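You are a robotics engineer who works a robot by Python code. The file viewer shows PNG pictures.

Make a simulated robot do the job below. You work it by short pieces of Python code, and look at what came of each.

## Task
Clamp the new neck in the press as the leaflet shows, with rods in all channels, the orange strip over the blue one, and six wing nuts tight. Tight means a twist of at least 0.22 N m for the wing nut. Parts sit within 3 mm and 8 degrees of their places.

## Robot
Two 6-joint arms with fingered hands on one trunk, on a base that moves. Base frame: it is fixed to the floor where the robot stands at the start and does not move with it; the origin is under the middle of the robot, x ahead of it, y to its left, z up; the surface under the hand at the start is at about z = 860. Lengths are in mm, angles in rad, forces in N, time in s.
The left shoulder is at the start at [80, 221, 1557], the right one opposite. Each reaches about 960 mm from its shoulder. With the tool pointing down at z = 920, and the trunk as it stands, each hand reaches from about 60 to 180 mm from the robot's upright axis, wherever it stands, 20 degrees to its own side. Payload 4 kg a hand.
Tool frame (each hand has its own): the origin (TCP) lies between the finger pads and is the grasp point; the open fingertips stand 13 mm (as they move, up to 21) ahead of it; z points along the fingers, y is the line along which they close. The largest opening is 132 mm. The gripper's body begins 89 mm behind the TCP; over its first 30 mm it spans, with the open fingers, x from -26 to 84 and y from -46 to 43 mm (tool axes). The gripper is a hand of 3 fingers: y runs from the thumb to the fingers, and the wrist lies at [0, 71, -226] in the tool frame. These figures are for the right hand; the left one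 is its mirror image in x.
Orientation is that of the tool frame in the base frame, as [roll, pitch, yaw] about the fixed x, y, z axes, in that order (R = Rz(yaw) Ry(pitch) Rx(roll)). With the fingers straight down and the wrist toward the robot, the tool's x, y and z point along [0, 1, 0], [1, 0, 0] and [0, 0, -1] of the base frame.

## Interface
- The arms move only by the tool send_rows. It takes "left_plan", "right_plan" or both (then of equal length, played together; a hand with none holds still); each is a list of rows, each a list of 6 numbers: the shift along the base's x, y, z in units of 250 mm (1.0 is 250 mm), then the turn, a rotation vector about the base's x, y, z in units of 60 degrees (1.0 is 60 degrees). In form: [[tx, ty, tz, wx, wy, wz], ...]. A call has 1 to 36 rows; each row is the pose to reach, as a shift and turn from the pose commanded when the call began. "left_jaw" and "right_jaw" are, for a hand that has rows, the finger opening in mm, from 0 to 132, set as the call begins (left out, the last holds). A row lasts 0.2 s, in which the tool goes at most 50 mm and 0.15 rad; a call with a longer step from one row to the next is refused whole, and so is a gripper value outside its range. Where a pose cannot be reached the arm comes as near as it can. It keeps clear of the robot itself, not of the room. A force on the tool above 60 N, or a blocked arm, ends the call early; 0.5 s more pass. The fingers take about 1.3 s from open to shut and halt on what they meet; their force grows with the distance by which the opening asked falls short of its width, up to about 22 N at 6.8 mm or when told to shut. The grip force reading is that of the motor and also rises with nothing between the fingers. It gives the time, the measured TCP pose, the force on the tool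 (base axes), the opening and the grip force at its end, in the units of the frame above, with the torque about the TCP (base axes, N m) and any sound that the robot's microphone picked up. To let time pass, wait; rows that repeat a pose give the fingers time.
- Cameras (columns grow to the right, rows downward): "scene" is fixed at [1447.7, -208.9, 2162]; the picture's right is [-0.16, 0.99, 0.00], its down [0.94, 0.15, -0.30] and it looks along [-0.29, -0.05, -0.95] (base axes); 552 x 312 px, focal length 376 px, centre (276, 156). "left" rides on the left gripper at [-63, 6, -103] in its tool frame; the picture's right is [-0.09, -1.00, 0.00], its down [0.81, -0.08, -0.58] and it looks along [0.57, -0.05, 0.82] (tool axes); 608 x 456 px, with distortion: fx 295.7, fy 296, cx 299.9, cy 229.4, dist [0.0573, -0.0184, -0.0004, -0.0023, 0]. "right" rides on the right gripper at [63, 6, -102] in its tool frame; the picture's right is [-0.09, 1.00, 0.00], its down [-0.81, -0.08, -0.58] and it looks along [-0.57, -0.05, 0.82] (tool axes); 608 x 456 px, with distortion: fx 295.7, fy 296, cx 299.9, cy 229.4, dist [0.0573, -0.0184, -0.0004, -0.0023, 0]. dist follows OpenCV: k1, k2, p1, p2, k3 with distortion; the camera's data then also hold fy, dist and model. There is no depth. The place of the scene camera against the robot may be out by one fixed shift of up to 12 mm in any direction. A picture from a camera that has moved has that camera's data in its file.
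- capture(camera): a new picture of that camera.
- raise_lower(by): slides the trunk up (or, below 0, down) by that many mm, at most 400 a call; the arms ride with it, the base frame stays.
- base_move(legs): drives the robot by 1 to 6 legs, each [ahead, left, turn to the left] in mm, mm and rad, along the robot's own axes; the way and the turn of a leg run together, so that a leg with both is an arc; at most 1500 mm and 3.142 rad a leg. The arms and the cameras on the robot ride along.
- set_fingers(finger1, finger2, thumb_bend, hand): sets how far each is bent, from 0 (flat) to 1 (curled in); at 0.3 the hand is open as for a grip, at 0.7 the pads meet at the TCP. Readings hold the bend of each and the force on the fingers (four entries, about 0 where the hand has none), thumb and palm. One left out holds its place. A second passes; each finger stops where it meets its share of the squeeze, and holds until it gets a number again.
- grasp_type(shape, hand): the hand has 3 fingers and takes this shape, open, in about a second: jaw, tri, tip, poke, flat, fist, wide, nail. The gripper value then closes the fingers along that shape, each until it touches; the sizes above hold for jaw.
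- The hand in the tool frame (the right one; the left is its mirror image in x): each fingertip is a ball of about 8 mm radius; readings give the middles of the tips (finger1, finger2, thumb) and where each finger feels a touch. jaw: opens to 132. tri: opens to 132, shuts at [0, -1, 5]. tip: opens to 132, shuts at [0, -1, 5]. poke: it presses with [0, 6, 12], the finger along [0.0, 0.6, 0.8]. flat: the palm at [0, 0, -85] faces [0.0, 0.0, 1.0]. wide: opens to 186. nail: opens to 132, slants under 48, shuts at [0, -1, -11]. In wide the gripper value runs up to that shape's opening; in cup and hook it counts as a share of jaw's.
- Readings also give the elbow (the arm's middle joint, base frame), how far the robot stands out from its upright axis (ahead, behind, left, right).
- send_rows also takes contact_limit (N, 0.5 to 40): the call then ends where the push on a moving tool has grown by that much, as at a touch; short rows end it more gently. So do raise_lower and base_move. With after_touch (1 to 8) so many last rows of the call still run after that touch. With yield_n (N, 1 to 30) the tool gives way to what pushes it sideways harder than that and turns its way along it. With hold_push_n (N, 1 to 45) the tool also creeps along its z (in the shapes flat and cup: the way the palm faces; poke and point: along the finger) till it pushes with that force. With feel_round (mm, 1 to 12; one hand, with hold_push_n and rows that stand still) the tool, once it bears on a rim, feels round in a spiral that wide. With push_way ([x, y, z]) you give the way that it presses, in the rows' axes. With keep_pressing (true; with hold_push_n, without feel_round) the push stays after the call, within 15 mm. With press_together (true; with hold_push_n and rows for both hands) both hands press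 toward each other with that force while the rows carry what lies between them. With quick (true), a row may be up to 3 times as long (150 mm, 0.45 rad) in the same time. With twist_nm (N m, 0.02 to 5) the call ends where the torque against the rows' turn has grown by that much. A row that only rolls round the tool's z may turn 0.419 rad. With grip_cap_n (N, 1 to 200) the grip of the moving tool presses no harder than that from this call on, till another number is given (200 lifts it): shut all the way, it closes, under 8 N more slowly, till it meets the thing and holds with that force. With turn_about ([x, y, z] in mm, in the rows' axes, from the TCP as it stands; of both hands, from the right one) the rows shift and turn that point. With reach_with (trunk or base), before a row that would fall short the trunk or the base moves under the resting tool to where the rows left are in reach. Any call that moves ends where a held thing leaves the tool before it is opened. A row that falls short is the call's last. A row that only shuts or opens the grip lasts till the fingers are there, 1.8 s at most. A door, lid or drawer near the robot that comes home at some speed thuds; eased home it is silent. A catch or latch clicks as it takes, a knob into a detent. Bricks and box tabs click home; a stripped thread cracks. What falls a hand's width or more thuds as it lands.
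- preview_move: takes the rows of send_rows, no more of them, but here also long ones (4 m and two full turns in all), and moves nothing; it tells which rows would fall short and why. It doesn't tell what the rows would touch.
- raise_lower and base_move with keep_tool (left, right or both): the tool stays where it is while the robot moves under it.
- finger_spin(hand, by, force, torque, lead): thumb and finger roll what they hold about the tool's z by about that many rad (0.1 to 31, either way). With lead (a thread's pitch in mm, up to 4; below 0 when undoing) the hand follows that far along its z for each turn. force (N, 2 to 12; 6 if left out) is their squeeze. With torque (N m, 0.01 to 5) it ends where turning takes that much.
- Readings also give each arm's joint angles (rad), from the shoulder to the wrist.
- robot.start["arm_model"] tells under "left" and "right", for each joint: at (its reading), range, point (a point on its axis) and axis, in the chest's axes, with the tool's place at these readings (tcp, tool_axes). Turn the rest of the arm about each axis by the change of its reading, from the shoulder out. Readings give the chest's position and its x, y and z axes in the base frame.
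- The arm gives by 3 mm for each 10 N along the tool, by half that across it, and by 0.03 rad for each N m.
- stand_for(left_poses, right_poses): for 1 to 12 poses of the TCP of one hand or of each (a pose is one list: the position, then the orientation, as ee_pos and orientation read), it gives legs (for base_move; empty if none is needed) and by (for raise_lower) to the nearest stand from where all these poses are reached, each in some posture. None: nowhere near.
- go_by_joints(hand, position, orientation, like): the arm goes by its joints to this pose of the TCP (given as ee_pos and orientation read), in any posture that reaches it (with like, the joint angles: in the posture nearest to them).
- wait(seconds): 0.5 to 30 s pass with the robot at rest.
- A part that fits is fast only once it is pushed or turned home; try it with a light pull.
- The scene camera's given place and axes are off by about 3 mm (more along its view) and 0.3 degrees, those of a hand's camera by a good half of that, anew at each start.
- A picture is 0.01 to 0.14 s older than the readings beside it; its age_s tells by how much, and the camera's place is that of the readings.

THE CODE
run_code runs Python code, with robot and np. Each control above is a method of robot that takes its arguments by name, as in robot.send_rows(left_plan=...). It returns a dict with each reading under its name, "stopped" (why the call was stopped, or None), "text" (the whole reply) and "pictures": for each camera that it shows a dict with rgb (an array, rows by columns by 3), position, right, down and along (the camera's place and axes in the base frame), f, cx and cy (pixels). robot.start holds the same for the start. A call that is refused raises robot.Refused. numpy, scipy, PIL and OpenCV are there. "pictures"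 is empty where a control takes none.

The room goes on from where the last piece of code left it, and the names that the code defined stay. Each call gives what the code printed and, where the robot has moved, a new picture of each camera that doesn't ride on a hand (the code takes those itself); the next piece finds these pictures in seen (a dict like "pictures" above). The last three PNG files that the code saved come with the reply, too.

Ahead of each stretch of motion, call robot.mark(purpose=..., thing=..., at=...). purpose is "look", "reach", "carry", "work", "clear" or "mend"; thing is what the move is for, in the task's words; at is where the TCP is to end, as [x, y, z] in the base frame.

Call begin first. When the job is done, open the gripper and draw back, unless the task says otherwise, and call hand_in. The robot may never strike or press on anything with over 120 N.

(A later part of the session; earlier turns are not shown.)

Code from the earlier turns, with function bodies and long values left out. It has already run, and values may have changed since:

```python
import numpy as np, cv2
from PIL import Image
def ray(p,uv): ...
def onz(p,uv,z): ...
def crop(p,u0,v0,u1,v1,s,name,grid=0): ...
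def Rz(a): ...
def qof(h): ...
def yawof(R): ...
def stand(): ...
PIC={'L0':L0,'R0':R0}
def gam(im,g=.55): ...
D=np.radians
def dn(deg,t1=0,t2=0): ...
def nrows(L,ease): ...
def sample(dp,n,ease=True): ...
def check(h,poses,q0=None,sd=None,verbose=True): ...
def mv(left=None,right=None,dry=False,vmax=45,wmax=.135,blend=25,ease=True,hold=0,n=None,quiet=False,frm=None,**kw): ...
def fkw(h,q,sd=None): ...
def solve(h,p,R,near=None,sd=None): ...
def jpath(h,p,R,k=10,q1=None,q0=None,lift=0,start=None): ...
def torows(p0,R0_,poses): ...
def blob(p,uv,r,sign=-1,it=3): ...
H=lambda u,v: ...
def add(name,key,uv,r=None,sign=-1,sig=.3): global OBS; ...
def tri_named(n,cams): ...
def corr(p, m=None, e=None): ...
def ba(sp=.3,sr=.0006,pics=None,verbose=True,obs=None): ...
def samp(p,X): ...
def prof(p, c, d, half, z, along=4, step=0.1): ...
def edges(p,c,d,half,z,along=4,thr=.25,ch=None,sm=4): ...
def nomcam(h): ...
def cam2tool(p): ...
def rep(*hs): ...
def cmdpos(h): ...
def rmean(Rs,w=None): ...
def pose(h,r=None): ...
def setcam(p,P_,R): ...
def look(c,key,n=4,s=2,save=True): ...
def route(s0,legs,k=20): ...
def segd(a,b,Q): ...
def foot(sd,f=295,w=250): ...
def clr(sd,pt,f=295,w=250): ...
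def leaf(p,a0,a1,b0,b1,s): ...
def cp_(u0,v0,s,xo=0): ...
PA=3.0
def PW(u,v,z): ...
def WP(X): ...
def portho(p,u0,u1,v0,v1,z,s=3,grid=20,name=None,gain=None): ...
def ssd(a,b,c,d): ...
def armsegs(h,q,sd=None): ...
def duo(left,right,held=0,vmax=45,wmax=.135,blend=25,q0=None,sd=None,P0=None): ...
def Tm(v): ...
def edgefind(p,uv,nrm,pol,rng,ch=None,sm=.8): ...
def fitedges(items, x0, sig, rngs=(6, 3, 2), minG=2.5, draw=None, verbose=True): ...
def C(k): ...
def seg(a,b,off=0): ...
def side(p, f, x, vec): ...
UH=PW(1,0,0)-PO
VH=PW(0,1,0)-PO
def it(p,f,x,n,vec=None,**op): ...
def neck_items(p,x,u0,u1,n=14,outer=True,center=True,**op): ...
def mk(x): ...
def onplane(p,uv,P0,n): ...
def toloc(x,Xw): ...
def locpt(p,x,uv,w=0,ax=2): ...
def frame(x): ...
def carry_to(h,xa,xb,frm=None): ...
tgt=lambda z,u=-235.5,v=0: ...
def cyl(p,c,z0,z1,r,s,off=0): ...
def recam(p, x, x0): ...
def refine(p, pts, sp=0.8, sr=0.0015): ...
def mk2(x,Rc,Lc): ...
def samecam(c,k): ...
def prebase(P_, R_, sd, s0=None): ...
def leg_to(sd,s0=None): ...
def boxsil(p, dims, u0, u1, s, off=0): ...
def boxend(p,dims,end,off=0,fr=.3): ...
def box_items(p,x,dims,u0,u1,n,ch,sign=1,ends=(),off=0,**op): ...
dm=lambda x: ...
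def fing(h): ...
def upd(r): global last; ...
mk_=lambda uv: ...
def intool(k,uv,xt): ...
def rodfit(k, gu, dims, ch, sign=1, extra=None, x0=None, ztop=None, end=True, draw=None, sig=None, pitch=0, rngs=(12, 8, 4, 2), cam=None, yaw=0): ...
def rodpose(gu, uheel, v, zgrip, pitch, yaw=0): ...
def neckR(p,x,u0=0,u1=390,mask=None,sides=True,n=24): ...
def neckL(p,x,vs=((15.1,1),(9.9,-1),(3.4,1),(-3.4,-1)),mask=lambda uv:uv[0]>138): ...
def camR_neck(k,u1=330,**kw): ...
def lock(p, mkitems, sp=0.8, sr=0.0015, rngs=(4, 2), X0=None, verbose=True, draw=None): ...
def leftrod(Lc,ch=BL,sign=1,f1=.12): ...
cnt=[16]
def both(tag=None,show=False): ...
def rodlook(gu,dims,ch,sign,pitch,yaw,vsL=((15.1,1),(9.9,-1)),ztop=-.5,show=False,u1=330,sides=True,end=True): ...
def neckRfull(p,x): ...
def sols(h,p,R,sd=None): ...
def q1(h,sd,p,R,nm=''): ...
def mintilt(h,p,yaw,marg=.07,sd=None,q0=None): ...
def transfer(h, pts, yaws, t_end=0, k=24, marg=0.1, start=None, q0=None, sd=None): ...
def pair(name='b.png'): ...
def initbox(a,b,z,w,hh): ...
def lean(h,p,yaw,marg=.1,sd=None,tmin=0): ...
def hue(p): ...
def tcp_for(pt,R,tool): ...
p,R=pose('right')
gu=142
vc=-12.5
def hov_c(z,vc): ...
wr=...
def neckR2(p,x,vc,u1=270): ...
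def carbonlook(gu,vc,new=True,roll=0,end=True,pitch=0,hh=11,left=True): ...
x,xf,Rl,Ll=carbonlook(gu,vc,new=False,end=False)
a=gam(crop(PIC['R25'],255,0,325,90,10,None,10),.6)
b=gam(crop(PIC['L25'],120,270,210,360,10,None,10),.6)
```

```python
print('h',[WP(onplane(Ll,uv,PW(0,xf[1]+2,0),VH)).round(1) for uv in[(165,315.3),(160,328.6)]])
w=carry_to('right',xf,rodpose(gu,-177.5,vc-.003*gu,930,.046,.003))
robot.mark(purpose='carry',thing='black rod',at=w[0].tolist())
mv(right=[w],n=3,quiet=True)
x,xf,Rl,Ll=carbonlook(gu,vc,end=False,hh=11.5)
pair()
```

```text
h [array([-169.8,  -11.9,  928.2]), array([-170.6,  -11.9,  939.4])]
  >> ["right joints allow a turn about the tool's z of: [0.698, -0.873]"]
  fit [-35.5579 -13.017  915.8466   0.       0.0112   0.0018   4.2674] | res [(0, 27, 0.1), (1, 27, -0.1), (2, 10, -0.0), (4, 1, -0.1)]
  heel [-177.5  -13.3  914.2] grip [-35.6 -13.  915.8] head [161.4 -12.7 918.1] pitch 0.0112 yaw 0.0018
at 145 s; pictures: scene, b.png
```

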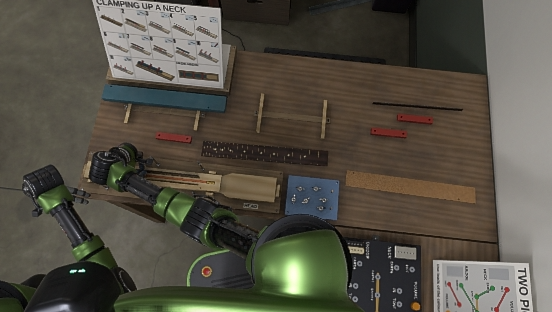

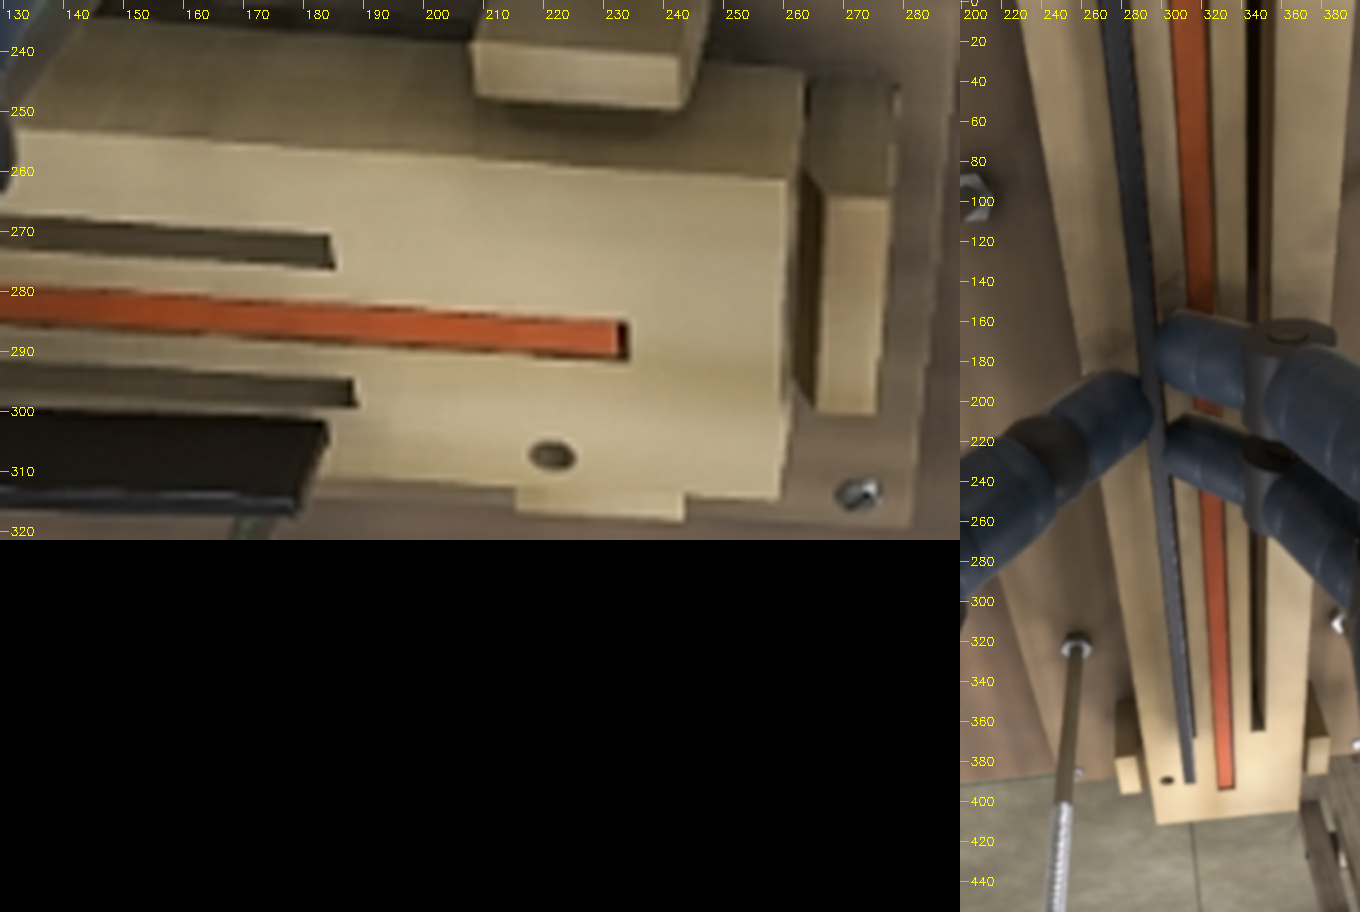

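```python
def carbonlook(gu,vc,new=True,end=True,pitch=-.03,hh=11.3,left=True,bottom=True):
    kr,kl=both() if new else('R%d'%cnt[0],'L%d'%cnt[0])
    Rl=lock(C(kr),lambda p,x:neckR2(p,x,vc),verbose=False)
    Ll=lock(C(kl),lambda p,x:neckL(p,x,((15.1,1),(9.9,-1)) if vc<0 else ()),verbose=False)
    def ex(xf):
        I=box_items(Ll,xf,dm,.005,.08,10,None,-1,ends=(),mask=lambda uv:uv[0]>140)
        I=I if bottom else I[1:]
        return I+[it(Ll,seg((0,2,-1),(0,2,-5 if not bottom else -10)),xf,4,-UH)]
    r=rodfit(kr,gu,(339,4,hh),None,-1,ztop=3.4,cam=hue(Rl),extra=ex if left else None,draw='a.png',end=end,rngs=(6,4,2),pitch=pitch,sig=[1,3,.7,.001,.03,.03,.4])
    return r+(Rl,Ll)
x,xf,Rl,Ll=carbonlook(gu,vc,new=False)
for u in(20,0,-100,-150):print(u,edges(hue(Rl),PW(u,vc,0)[:2],VH[:2],6,930,sm=3),edges(Rl,PW(u,vc,0)[:2],VH[:2],6,930,sm=3,thr=.1))
```

```text
fit [-37.9454 -13.0312 929.876    0.       0.0225   0.0021   3.784 ] | res [(0, 28, 0.1), (1, 28, 0.0), (2, 3, -1.9), (3, 10, 0.3), (4, 10, -0.8), (5, 4, 0.2)]
  heel [-179.9  -13.3  926.7] grip [-37.9 -13.  929.9] head [159.  -12.6 934.3] pitch 0.0225 yaw 0.0021
20 [(-2.3, -42), (1.4, 58)] [(-2.7, -46), (-1.8, 7), (1.1, -12), (2.1, 58)]
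0 [(-2.2, -41), (1.3, 54)] [(-2.8, -40), (2.0, 44)]
-100 [(-2.6, -28), (1.4, 42)] [(-3.1, -22), (-1.9, 9), (1.0, -37), (2.3, 60)]
-150 [(-2.2, -21), (1.1, 19)] [(-3.1, -63), (0.3, 33), (2.1, 30)]
at 145 s; pictures: none, as the robot has not moved
```

```python
def carbonlook(gu,vc,new=True,end=True,pitch=-.03,hh=11.3,left=True,bottom=True):
    kr,kl=both() if new else('R%d'%cnt[0],'L%d'%cnt[0])
    Rl=lock(C(kr),lambda p,x:neckR2(p,x,vc),verbose=False)
    Ll=lock(C(kl),lambda p,x:neckL(p,x,((15.1,1),(9.9,-1)) if vc<0 else ()),verbose=False)
    def ex(xf):
        I=box_items(Ll,xf,dm,.005,.08,10,None,-1,ends=(),mask=lambda uv:uv[0]>140)
        I=I if bottom else I[1:]
        return I+[it(Ll,seg((0,-2,-1),(0,-2,-4 if not bottom else -9)),xf,4,-UH)]
    r=rodfit(kr,gu,(339,4,hh),None,-1,ztop=3.4,cam=hue(Rl),extra=ex if left else None,draw='a.png',end=end,rngs=(6,4,2),pitch=pitch,sig=[1,3,.7,.001,.03,.03,.4])
    return r+(Rl,Ll)
x,xf,Rl,Ll=carbonlook(gu,vc,new=False)
w=carry_to('right',xf,rodpose(gu,-178.2,xf[1]+.5,929,.042,xf[5]))
mv(right=[w],n=2,quiet=True)
x,xf,Rl,Ll=carbonlook(gu,vc,bottom=False);pair()
```

```text
fit [-36.4657 -13.0181 929.9815   0.       0.0231   0.0022   3.7891] | res [(0, 28, 0.1), (1, 28, 0.1), (2, 3, -1.4), (3, 10, 0.3), (4, 10, -0.9), (5, 4, 0.3)]
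  heel [-178.4  -13.3  926.7] grip [-36.5 -13.  930. ] head [160.5 -12.6 934.5] pitch 0.0231 yaw 0.0022
  >> ["right joints allow a turn about the tool's z of: [0.524, -0.873]"]
  fit [-36.6582 -12.6771 929.0304  -0.       0.041    0.0018   3.6626] | res [(0, 28, 0.2), (1, 28, -0.1), (2, 3, -2.1), (3, 10, -0.3), (4, 4, 0.2)]
  heel [-178.5  -12.9  923.2] grip [-36.7 -12.7 929. ] head [160.2 -12.3 937.1] pitch 0.0410 yaw 0.0018
at 146 s; pictures: scene, b.png
```

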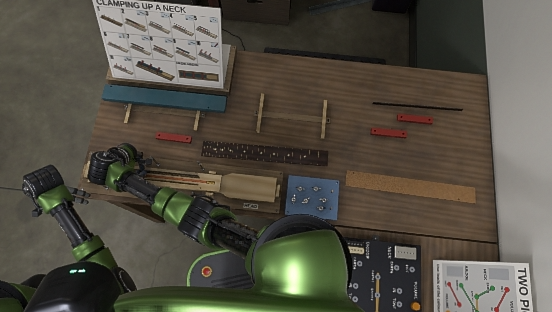

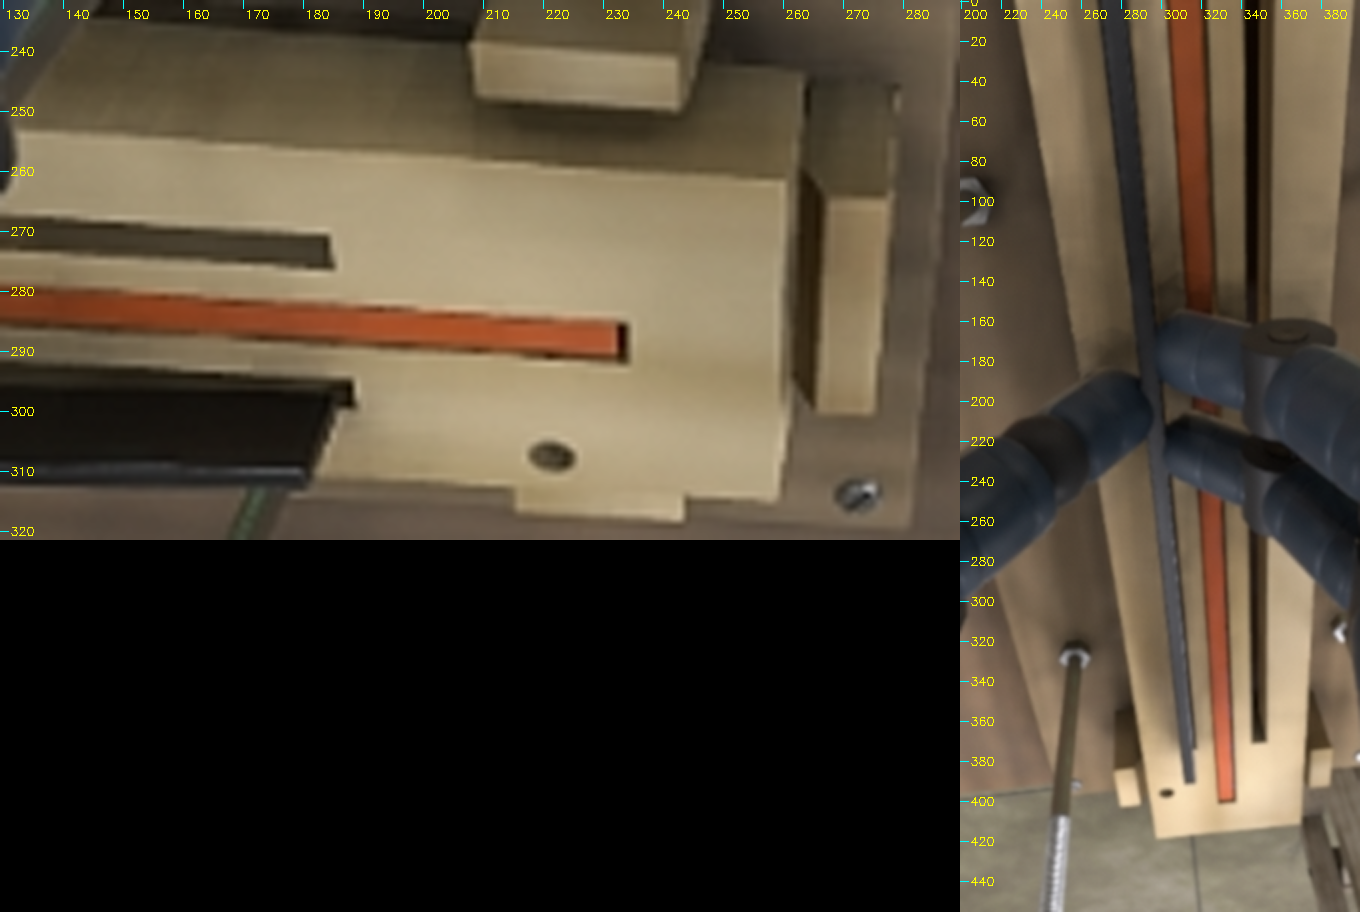

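```python
p,R=pose('right');print(p)
mv(right=[(p+VH*.35+[0,0,-4.5],R),(p+VH*.3-UH*2.2+[0,0,-7.3],R)],n=4,blend=0,ease=False)
x,xf,Rl,Ll=carbonlook(gu,vc,bottom=False);pair();fing('right')
```

```text
[1191.42309313 -696.98761865  932.04166222]
  plan right n 4 minmarg 0.68 maxdq 0.02 elbowz 1228 err 0.0 q end [-0.89  0.6   0.85 -0.64 -1.31 -1.85] elbow [1354. -393. 1232.]
  >> ["right joints allow a turn about the tool's z of: [0.524, -0.873]"]
t 146.9 stopped None | stand [1584.5   -340.2     -2.776 1520.5  ]
  right [1191.4 -698.4  925.4] rd- [ 0.5  0.7 -0. ] yaw 3.32 z [0.053 0.075] F [1.1, 1.5, 1.6] T [-0.02, 0.01, -0.04] w 0.0 g 7.8 q [-0.88  0.6   0.86 -0.64 -1.31 -1.85]
  fit [-38.4918 -12.1256 923.5046  -0.       0.0465   0.0012   3.9959] | res [(0, 28, 0.0), (1, 28, 0.1), (2, 3, -1.8), (3, 10, -0.2), (4, 4, 0.2)]
  heel [-180.3  -12.3  916.9] grip [-38.5 -12.1 923.5] head [158.3 -11.9 932.7] pitch 0.0465 yaw 0.0012
  tips [[12.3, 7.3, 5.2], [-12.2, 7.4, 5.1], [-0.3, -10.3, 4.1]] ff [3.8, 3.9, 0.0, 0.0, 9.9, 0.1] touch [[11.8, 0.1, 5.3], [-11.2, 0.9, 5.0], [-0.7, -4.6, 6.7]]
at 147 s; pictures: scene, b.png
```

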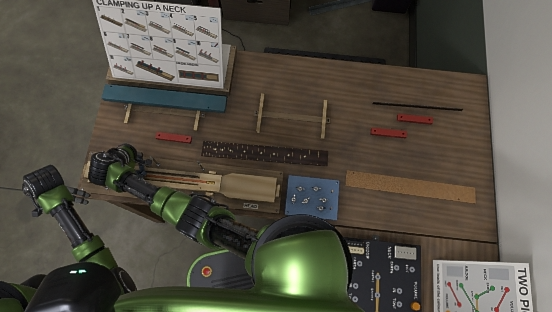

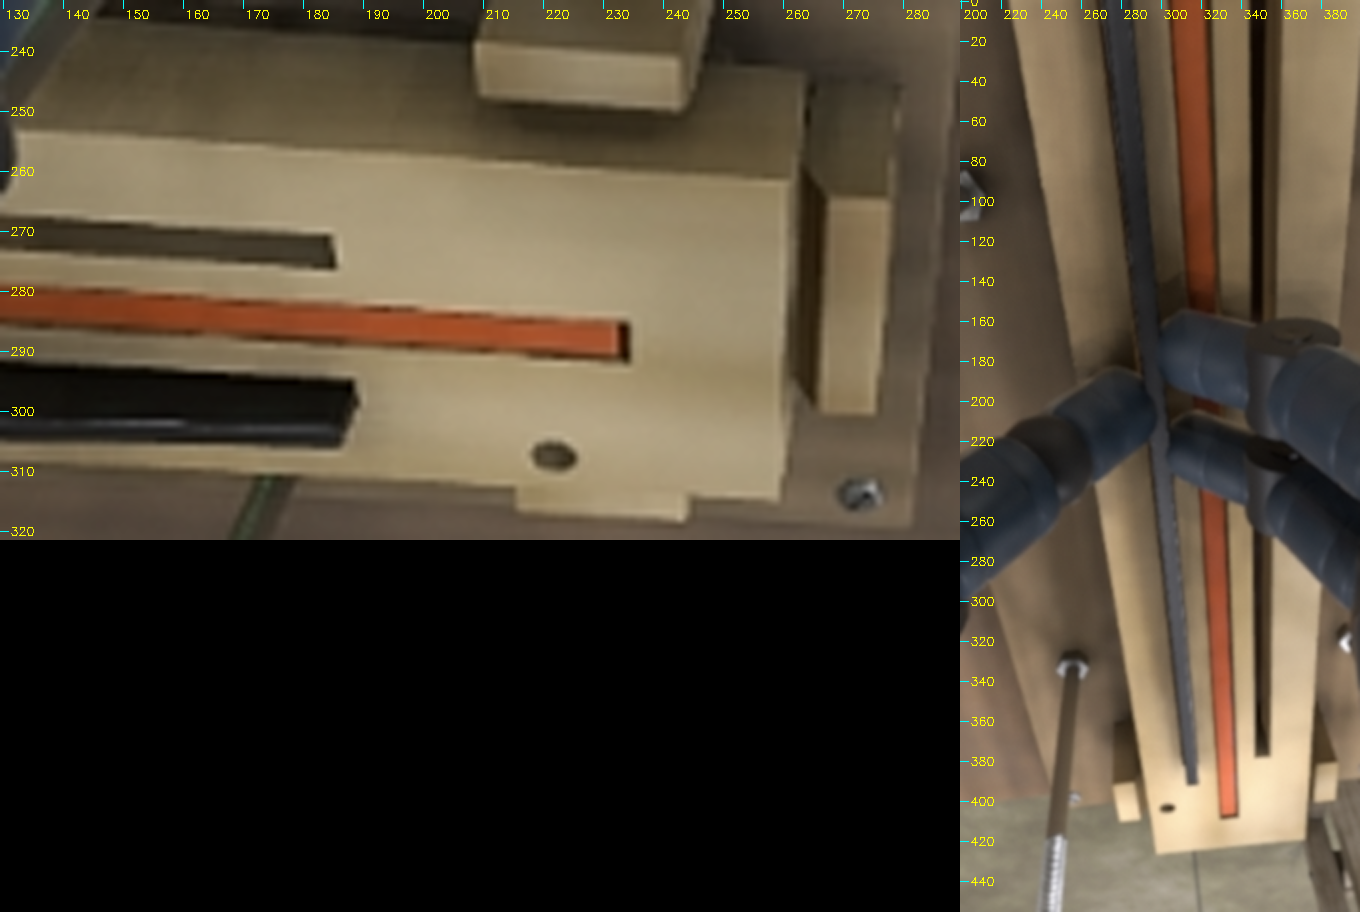

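```python
p,R=pose('right')
robot.mark(purpose='clear',thing='black rod',at=PW(175,0,1020).tolist())
mv(right=[(p,R)],n=1,right_jaw=11,quiet=True)
p,R=pose('right')
mv(right=[(p+[0,0,75],dn(3)),(PW(175,0,1020),dn(3))],right_jaw=16,blend=12)
kr,kl=both(show=True)
```

```text
>> ["right joints allow a turn about the tool's z of: [0.524, -0.873]"]
  plan right n 8 minmarg 0.43 maxdq 0.22 elbowz 1145 err 0.0 q end [-0.72 -0.02  2.   -0.58 -1.57 -2.23] elbow [1416. -190. 1145.]
  >> ["right joints allow a turn about the tool's z of: [0.698, -0.698]"]
t 150.3 stopped None | stand [1585.1   -340.7     -2.776 1521.1  ]
  right [1191.6 -483.8 1019.6] rd- [-0.6  0.7 -0.4] yaw 2.91 z [ 0.002 -0.002] F [0.1, 0.6, 0.4] T [0.02, 0.03, 0.05] w 16.5 g 0.1 q [-0.72 -0.02  2.   -0.58 -1.57 -2.23]
at 150 s; pictures: scene, R29.png, L29.png
```

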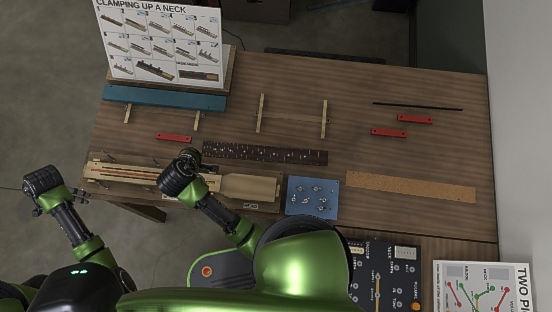

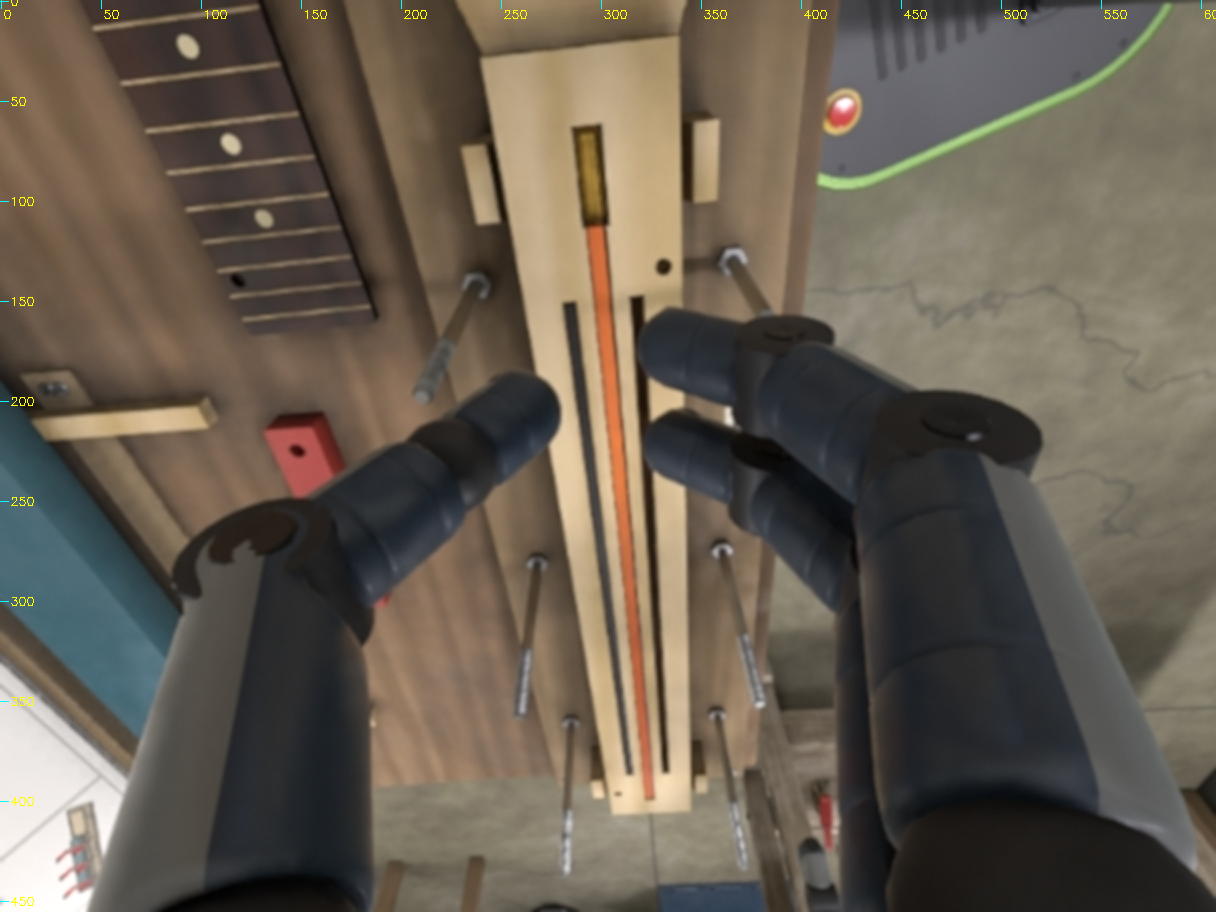

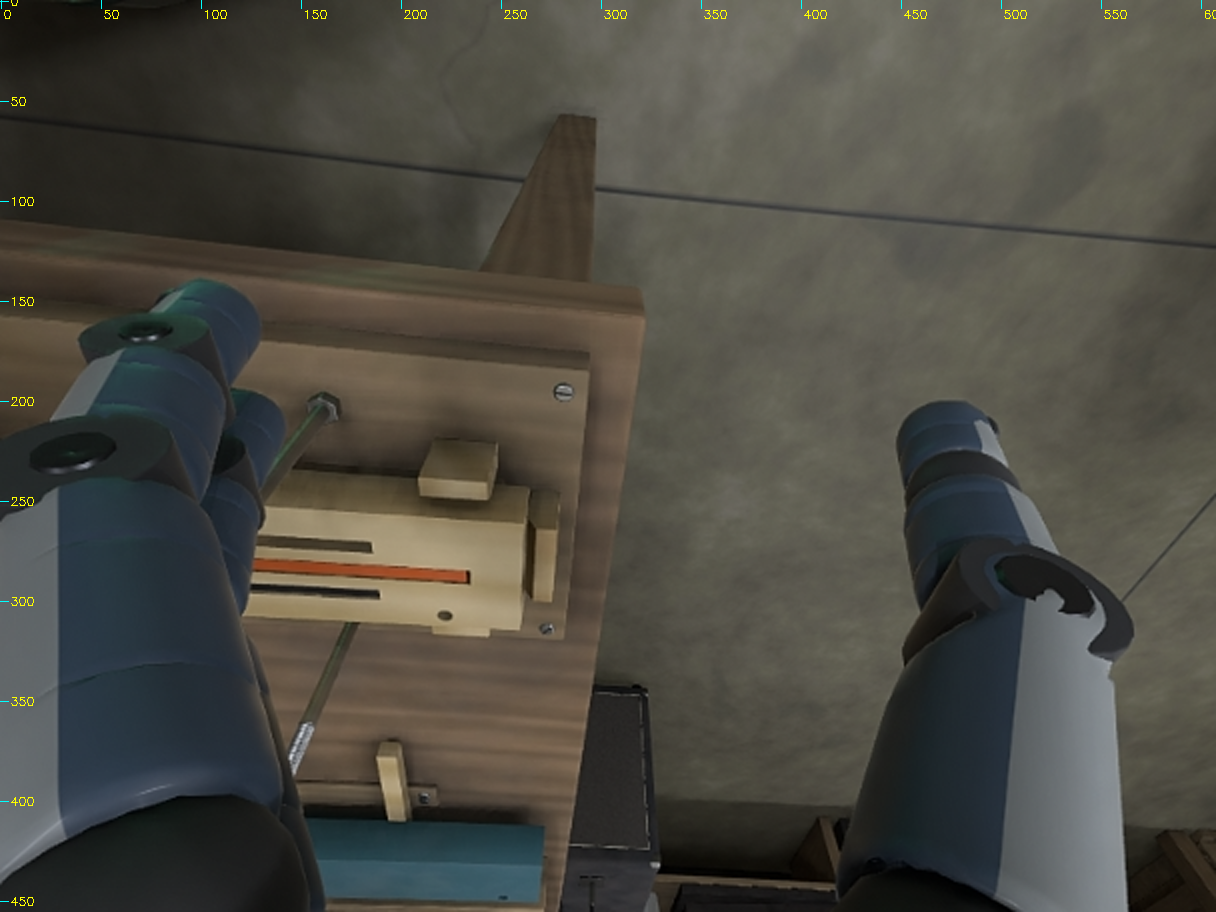

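```python
def torobot(Xw,rd):
    c=np.array(rd['chest position']);a=rd['chest axes'][0];return Rz(-np.arctan2(a[1],a[0]))@(Xw-[c[0],c[1],0])
for z in(280,310,340):
    print(z,'column corner R6',torobot(onz(C('R6'),H(997,157),z),PIC['R6']['rd']).round(),'R2',torobot(onz(C('R2'),H(1012,184),z),PIC['R2']['rd']).round(),'rim R6',torobot(onz(C('R6'),H(900,230),z),PIC['R6']['rd']).round(),'rim R29',[torobot(onz(C('R29'),H(*a),z),PIC['R29']['rd']).round() for a in[(1000,138),(820,180)]],'R20',torobot(onz(C('R20'),H(835,150),z),PIC['R20']['rd']).round())
Sc=corr(PIC['S0']);print('leg foot',onz(Sc,[(310.5,247),(310.5,257)],0).round(),'bench2 edge',onz(Sc,[(329.5,226),(325,310)],860).round())
xA=initbox((779.5,78.5),(750.6,416.2),871.5,4,11.3);gA=Tm(xA)((339-218,0,0));yA=180+PA-np.degrees(xA[5]);print(gA,yA)
for sd in[(1420,-320,D(201),1400),(1405,-320,D(201),1420),(1400,-325,D(201),1420),(1390,-325,D(201),1440)]:
    print(sd,'leg clr',round(clr(np.array(sd),(1342,-5))),round(clr(np.array(sd),(1282,-5))))
    q1('right',sd,(gA[0],gA[1],875),dn(yA,-3));q1('right',sd,(gA[0],gA[1],890),dn(yA,-8))
```

```text
280 column corner R6 [-68. 122. 280.] R2 [-55. 126. 280.] rim R6 [ 66. 225. 280.] rim R29 [array([-17., 233., 280.]), array([193., 190., 280.])] R20 [134. 225. 280.]
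310 column corner R6 [-51. 116. 310.] R2 [-36. 119. 310.] rim R6 [ 80. 216. 310.] rim R29 [array([ -3., 223., 310.]), array([200., 181., 310.])] R20 [144. 220. 310.]
340 column corner R6 [-33. 110. 340.] R2 [-18. 112. 340.] rim R6 [ 94. 207. 340.] rim R29 [array([ 12., 212., 340.]), array([207., 172., 340.])] R20 [154. 215. 340.]
leg foot [[1276.  -10.    0.]
 [1330.   -3.    0.]] bench2 edge [[1266.  -31.  860.]
 [1535.  -14.  860.]]
[769.18266302 199.05933211 871.5       ] 184.89139283118197
(1420, -320, np.float64(3.5081117965086026), 1400) leg clr 72 94
    [ 0.91  0.9   0.5  -0.39 -1.93 -0.67] marg 0.08 elbow [ 994.   22. 1197.]
    [ 0.93  0.78  0.79 -0.36 -2.01 -0.73] marg 0.00 elbow [1020.   13. 1160.]
(1405, -320, np.float64(3.5081117965086026), 1420) leg clr 67 88
    [ 0.92  0.84  0.56 -0.39 -1.92 -0.68] marg 0.09 elbow [ 991.   19. 1199.]
    [ 0.94  0.73  0.82 -0.36 -1.99 -0.74] marg 0.02 elbow [1017.   10. 1166.]
(1400, -325, np.float64(3.5081117965086026), 1420) leg clr 70 91
    [ 0.93  0.83  0.58 -0.4  -1.92 -0.69] marg 0.08 elbow [ 990.   16. 1196.]
    [ 0.95  0.73  0.84 -0.37 -1.99 -0.75] marg 0.02 elbow [1015.    6. 1164.]
(1390, -325, np.float64(3.5081117965086026), 1440) leg clr 66 87
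    [ 0.94  0.82  0.55 -0.4  -1.88 -0.68] marg 0.13 elbow [ 985.   16. 1210.]
    [ 0.96  0.7   0.82 -0.37 -1.95 -0.74] marg 0.06 elbow [1012.    5. 1178.]
at 150 s; pictures: none, as the robot has not moved
```

```python
SX=stand();SA=(1385,-325,D(201),1445)
hA=lean('right',(gA[0],gA[1],945),yA,sd=SA)
pre=prebase(*hA,SA);pl,Rl_=pose('left')
wr=jpath('right',*pre,lift=10);print([np.round(a[0]).tolist() for a in wr])
robot.mark(purpose='reach',thing='black rod',at=[gA[0],gA[1],895])
mv(right=wr,left=[(pl+[0,0,125],Rl_)],blend=12)
r=upd(robot.base_move(legs=[leg_to(SA)]));print(r['stopped'],[l for l in r['text'].split('\n') if not l.startswith(('left_','right_'))])
if r['stopped'] is None:
    r=upd(robot.raise_lower(by=SA[3]-stand()[3]));rep('left','right')
    h2=lean('right',(gA[0]+1,gA[1],895),yA,tmin=3,marg=.08)
    mv(right=[h2],vmax=20);look('right','Ra1',n=10)
```

```text
lean 35
[[1140.0, -462.0, 1016.0], [1087.0, -430.0, 1014.0], [1035.0, -387.0, 1014.0], [988.0, -332.0, 1015.0], [948.0, -264.0, 1016.0], [919.0, -186.0, 1018.0], [905.0, -98.0, 1019.0], [907.0, -5.0, 1020.0], [929.0, 91.0, 1021.0], [970.0, 184.0, 1021.0]]
  plan left n 25 minmarg 0.34 maxdq 0.01 elbowz 1146 err 0.0 q end [ 0.4   0.1   2.08 -0.51 -1.67 -2.48] elbow [1534. -628. 1152.]
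  plan right n 25 minmarg 0.11 maxdq 0.08 elbowz 1145 err 0.0 q end [ 1.1   0.42  1.42 -0.07 -1.9  -0.84] elbow [1293.  -38. 1193.]
  >> ["left joints allow a turn about the tool's z of: [0.524, -0.698]", "right joints allow a turn about the tool's z of: [0.349, -2.094]"]
t 156.8 stopped None | stand [1583.9   -337.2     -2.776 1519.9  ]
  left [1321.6 -907.3 1091.6] rd- [ 0.3  0.2 -0.2] yaw 92.91 z [ 0.004 -0.001] F [0.4, 0.0, 0.2] T [-0.02, 0.0, -0.02] w 131.9 g 0.1 q [ 0.41  0.11  2.08 -0.51 -1.67 -2.48]
  right [ 970.   185.6 1022.3] rd- [0.9 0.1 0.5] yaw -175.25 z [-0.568 -0.052] F [-0.4, -0.6, 0.7] T [-0.03, 0.0, 0.03] w 16.5 g 0.0 q [ 1.1   0.42  1.43 -0.07 -1.91 -0.84]
None ['clock: 159.5', 'trunk travel left (down, up): [-773.0, 67.0]', 'robot x, y, heading: [1388.4, -328.2, -2.775]', 'stands out: [500.0, 290.0, 523.0, 743.0]', 'chest position: [1386.6, -325.6, 1519.9]', 'chest axes: [[-0.9339, -0.3575, -0.0013], [0.3575, -0.9339, 0.0006], [-0.0014, 0.0001, 1.0]]']
t 161.0 stopped None | stand [1385.5   -325.5     -2.776 1447.3  ]
  left [1122.6 -896.  1017.7] rd- [-0.  -0.1 -0.4] yaw 92.88 z [ 0.004 -0.001] F [-0.2, -0.4, -0.7] T [0.0, 0.01, 0.01] w 131.9 g 0.0 q [ 0.41  0.11  2.08 -0.51 -1.66 -2.48]
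  right [771.4 196.8 946.9] rd- [-0.1 -0.5 -0.8] yaw -175.28 z [-0.568 -0.051] F [-0.6, 0.1, -0.1] T [0.01, 0.01, 0.01] w 16.5 g 0.0 q [ 1.1   0.41  1.43 -0.07 -1.9  -0.84]
  lean 15
  plan right n 5 minmarg 0.07 maxdq 0.12 elbowz 1123 err 0.0 q end [ 1.    0.59  1.01 -0.3  -1.93 -0.78] elbow [1037.   -5. 1158.]
  >> ["right joints allow a turn about the tool's z of: [0.349, -2.269]"]
t 162.6 stopped None | stand [1385.3   -325.4     -2.776 1447.3  ]
  right [770.1 199.  894.4] rd- [-0.3 -0.5 -1. ] yaw -175.17 z [-0.259 -0.025] F [-0.2, 0.6, -0.4] T [0.0, 0.0, 0.03] w 16.5 g 0.0 q [ 1.    0.6   1.01 -0.3  -1.93 -0.78]
at 163 s; pictures: scene, Ra1.png
```

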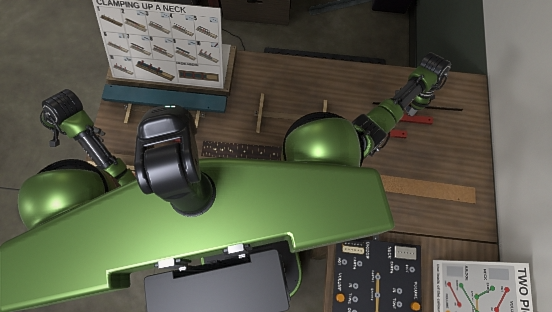

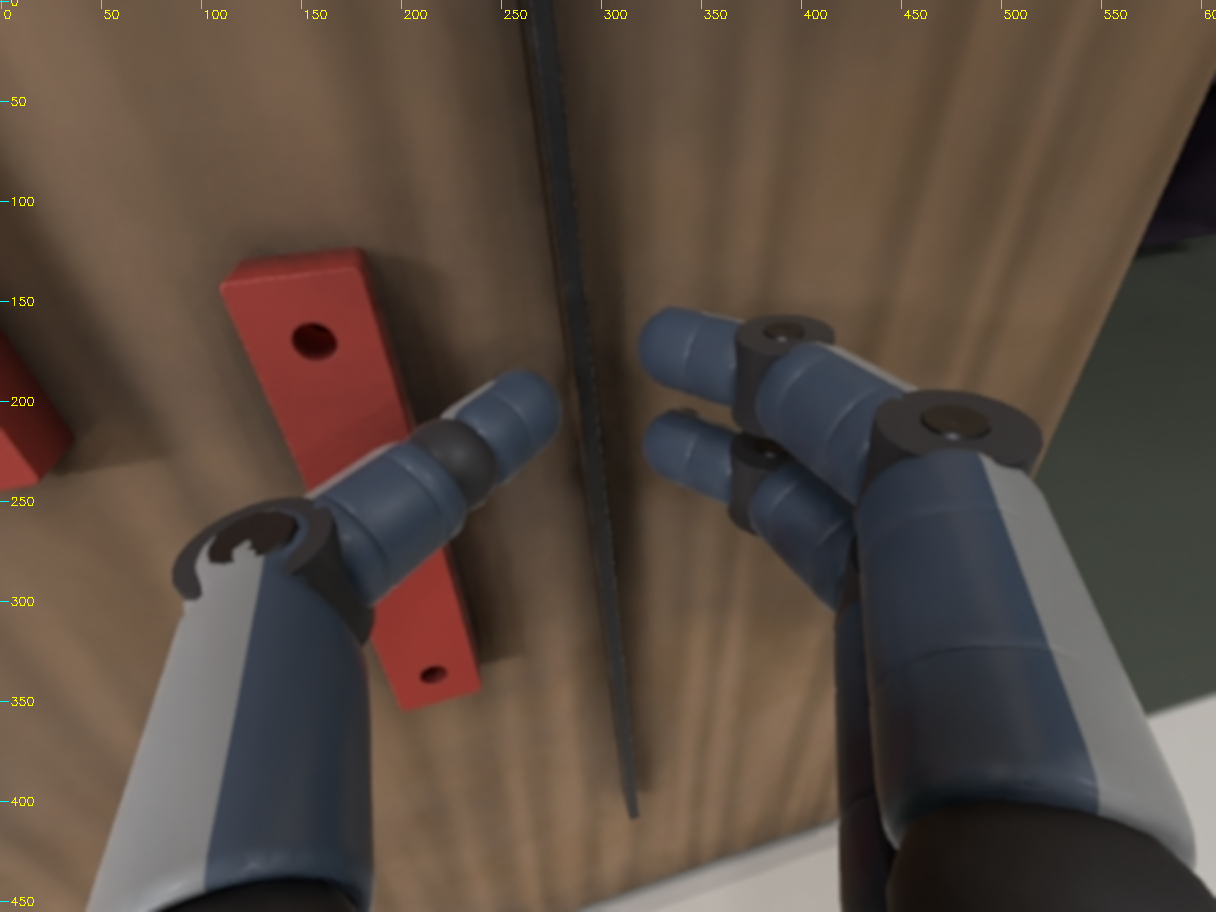

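```python
Rh=hue(C('Ra1'));xA[8]=11.3
I=box_items(Rh,xA,dm,.2,.99,30,None,-1,ends=(1,),minG=2)
x1=fitedges(I,xA,[2,3,.5,.001,.002,.01,.01,.6,.01],rngs=(6,3,2));g=Tm(x1)((121,0,0));yA=180+PA-np.degrees(x1[5]);print(g,yA)
R=dn(yA,-3);P_=tcp_for((g[0],g[1],869.8),R,(0,-.3,4.7));print(P_)
robot.mark(purpose='reach',thing='black rod',at=P_.tolist())
mv(right=[(P_+[0,0,11],dn(yA,-8)),(P_,R)],vmax=9,wmax=.08,blend=3);fing('right')
look('right','Ra2',save=False);Rh=hue(C('Ra2'));p,R=pose('right')
I=box_items(Rh,x1,dm,.2,.99,30,None,-1,ends=(1,),minG=2,mask=lambda uv:not 150<uv[1]<250)
x2=fitedges(I,x1,[2,3,.5,.001,.002,.01,.01,.1,.01],rngs=(6,3,2));print('in tool',R.T@(Tm(x2)((121,0,-2))-p))
crop(PIC['Ra2'],220,120,400,270,6,'a.png',10);
```

```text
fit [ 755.4966 -385.2441  871.2371   -0.       -0.0012   -0.0271  338.9343    2.4505   11.3   ] | res [(0, 30, 0.0), (1, 30, -0.0), (2, 3, 0.1)]
[767.13807119 195.91714138 871.09182989] 184.5535027095946
[767.08463053 195.91288529 874.5092596 ]
  plan right n 5 minmarg 0.08 maxdq 0.14 elbowz 1164 err 0.0 q end [ 0.94  0.81  0.54 -0.39 -1.86 -0.67] elbow [ 982.   14. 1216.]
  >> ["right joints allow a turn about the tool's z of: [0.349, -2.269]"]
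t 164.0 stopped None | stand [1385.6   -325.6     -2.776 1447.3  ]
  right [768.1 196.4 875.2] rd- [-0.3  0.1 -0. ] yaw -175.39 z [-0.052 -0.001] F [-0.5, 0.7, 2.4] T [0.02, -0.03, 0.03] w 16.5 g 0.1 q [ 0.94  0.81  0.55 -0.4  -1.87 -0.67]
  tips [[12.3, 15.5, 5.0], [-11.8, 16.5, 4.3], [0.5, -16.9, 4.9]] ff [0.0, 0.0, 0.1, 0.0, 2.8, 0.0] touch [None, None, [2.3, -17.9, 15.5]]
  fit [ 755.0515 -383.484   871.2712   -0.       -0.001    -0.0277  338.9343    4.5867   11.3   ] | res [(0, 24, 0.1), (1, 24, -0.2), (2, 3, 0.0)]
in tool [ 0.93070827 -0.94972485  6.03012764]
at 164 s; pictures: scene, a.png
```

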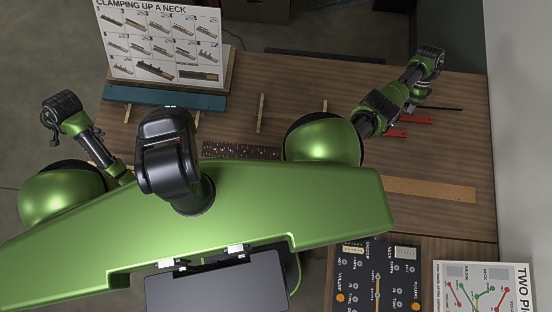

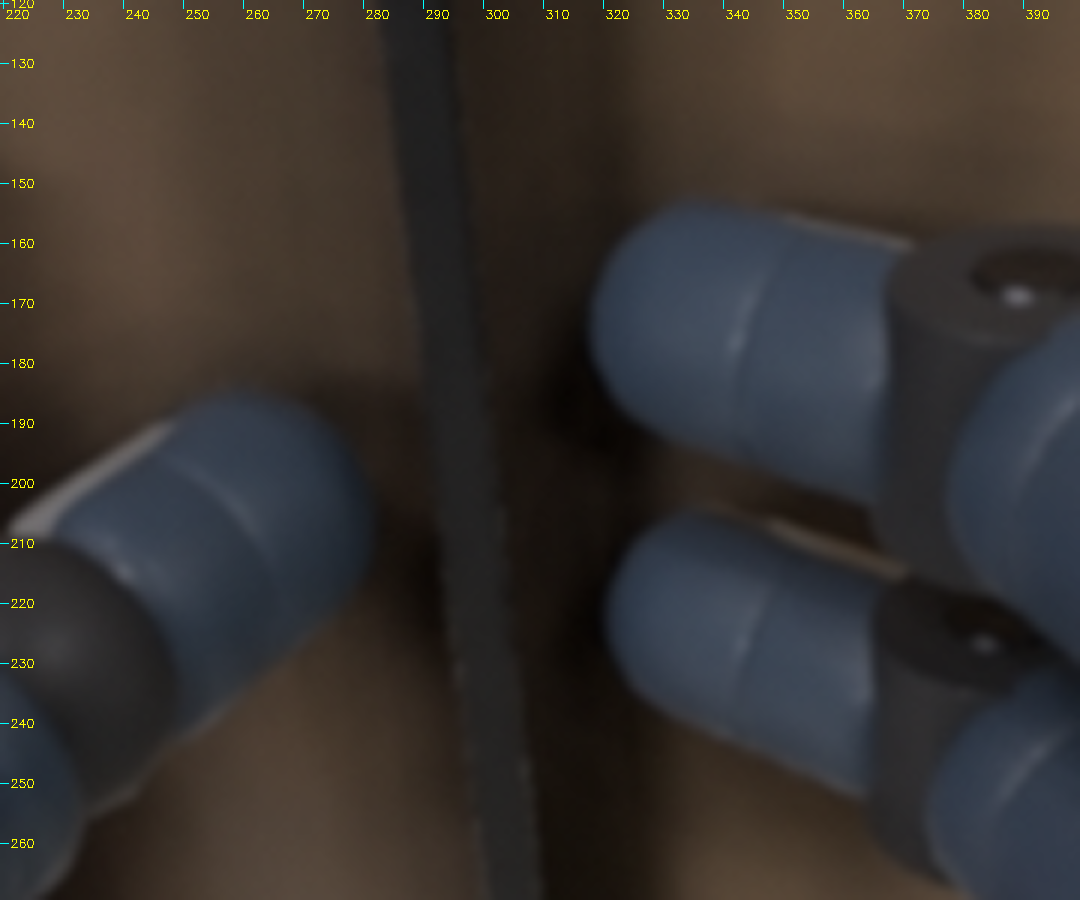

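```python
p,R=pose('right')
mv(right=[(p,R)],n=1,hold=2,right_jaw=0,grip_cap_n=7.5,hold_push_n=4.5);fing('right')
p,R=pose('right')
robot.mark(purpose='carry',thing='black rod',at=(p+[3,0,30]).tolist())
mv(right=[(p+[0,0,7],dn(yA,-4)),(p+[3,0,30],dn(yA,-19))],vmax=8,wmax=.07,blend=3);fing('right')
look('right','Ra3');
x,xf=rodfit('Ra3',218,(339,4,11.3),None,-1,ztop=3.4,cam=hue(C('Ra3')),rngs=(8,4,2),sig=[1,3,.7,.3,.05,.03,.4]) if False else (None,None)
```

```text
plan right n 3 minmarg 0.14 maxdq 0.00 elbowz 1214 err 0.0 q end [ 0.94  0.8   0.55 -0.4  -1.87 -0.67] elbow [ 983.   14. 1214.]
  >> ["right joints allow a turn about the tool's z of: [0.175, -2.269]"]
t 166.7 stopped None | stand [1386.5   -325.5     -2.776 1446.5  ]
  right [768.1 197.2 874.1] rd- [-0.3 -0.3  0.2] yaw -175.41 z [-0.05  -0.002] F [-0.1, -0.4, 4.9] T [0.0, -0.06, 0.02] w 2.4 g 7.9 q [ 0.94  0.82  0.52 -0.39 -1.86 -0.67]
  tips [[11.3, 7.7, 4.8], [-11.6, 9.0, 4.7], [-0.6, -9.2, 2.8]] ff [3.6, 3.3, 0.0, 0.0, 10.9, 0.0] touch [[10.4, 2.3, 3.7], [-12.2, 3.0, 3.6], [1.0, -3.7, 7.1]]
  plan right n 7 minmarg 0.06 maxdq 0.14 elbowz 1145 err 0.0 q end [ 1.01  0.55  1.12 -0.26 -1.93 -0.79] elbow [1052.  -10. 1145.]
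  >> ["right joints allow a turn about the tool's z of: [0.175, -2.269]"]
t 168.5 stopped None | stand [1385.    -325.5     -2.776 1446.1  ]
  right [770.8 196.5 901.7] rd- [0.5 1.5 0.1] yaw -175.42 z [-0.325 -0.027] F [-0.1, 0.4, 0.3] T [-0.02, -0.02, -0.04] w 2.0 g 7.6 q [ 1.01  0.55  1.12 -0.26 -1.93 -0.79]
  tips [[11.3, 7.7, 4.8], [-11.6, 9.0, 4.7], [-0.6, -9.2, 2.8]] ff [3.6, 3.0, 0.1, 0.1, 6.7, 0.0] touch [[11.1, 2.4, 3.7], [-12.6, 3.0, 4.2], [0.4, -2.4, 3.9]]
at 168 s; pictures: scene, Ra3.png
```

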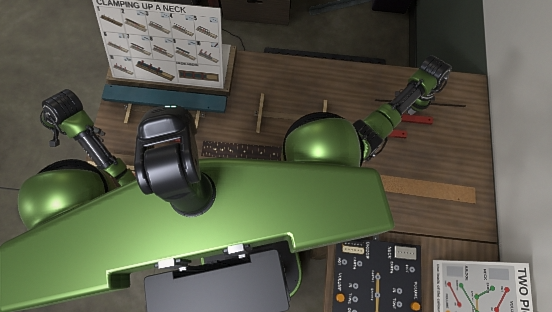

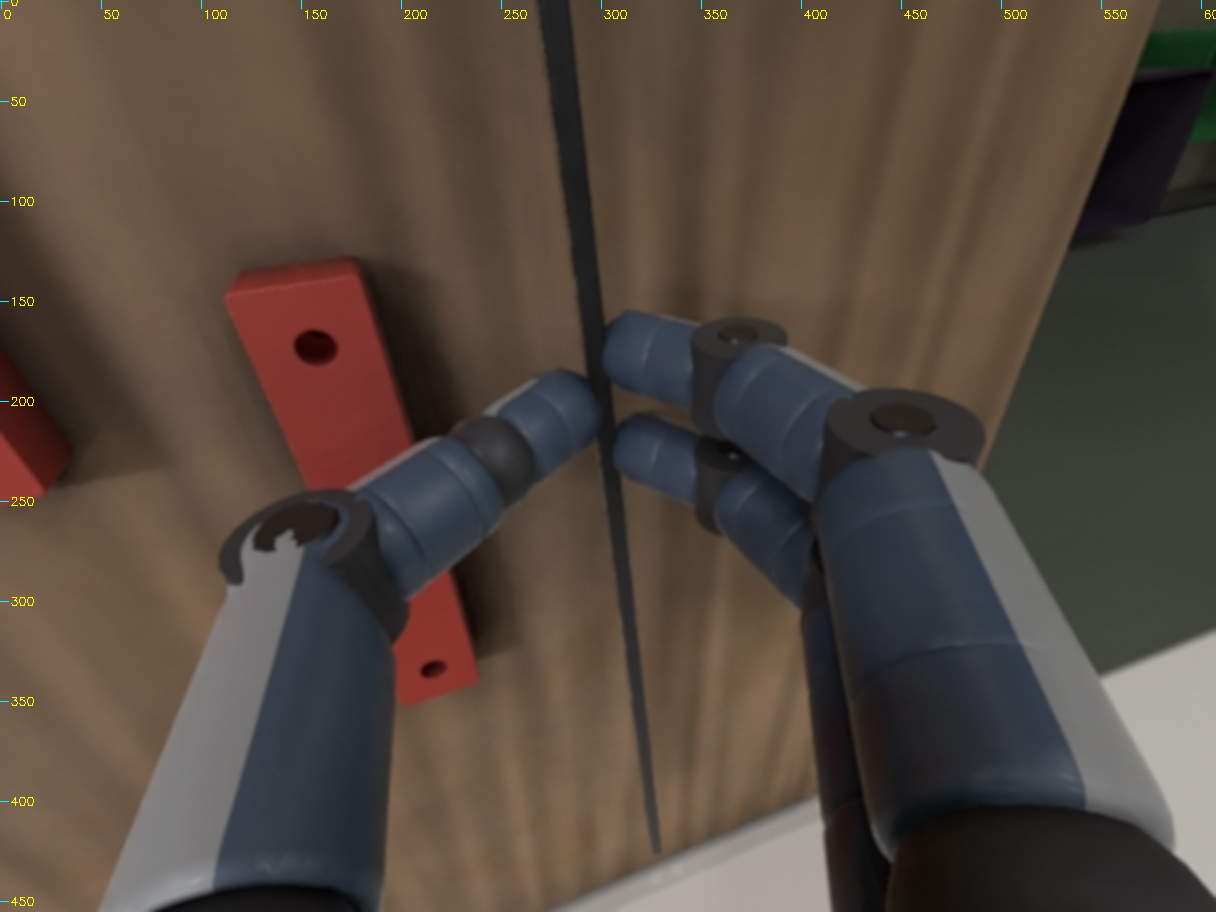

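```python
gu=218;vc=12.5
robot.mark(purpose='carry',thing='black rod',at=PW(-180.2+gu+3,vc,945).tolist())
upd(robot.raise_lower(by=1520-stand()[3]))
r=upd(robot.base_move(legs=[leg_to((1585,-340,D(201),1520))]));print(r['stopped']);fing('right')
look('right','Ra4',save=False)
def held_dir(k,gu,ztop,uv):
    p=C(k);e,R=PIC[k]['ee'];d=R.T@ray(p,uv)[0];c=R.T@(p['position']-e);t=(-gu-c[0])/d[0];q=c+t*d;return q
im=PIC['Ra4'];crop(im,290,380,370,456,8,'a.png',10)
print(held_dir('Ra3',gu,3.4,H(657,853)))
```

```text
None
  tips [[11.3, 7.7, 4.8], [-12.5, 8.1, 4.7], [0.7, -9.1, 4.4]] ff [3.3, 3.0, 0.1, 0.1, 6.3, 0.1] touch [[11.1, 1.9, 4.0], [-13.2, 2.6, 3.6], [0.4, -1.8, 4.6]]
[-218.            3.77769586    9.10681285]
at 172 s; pictures: scene, a.png
```

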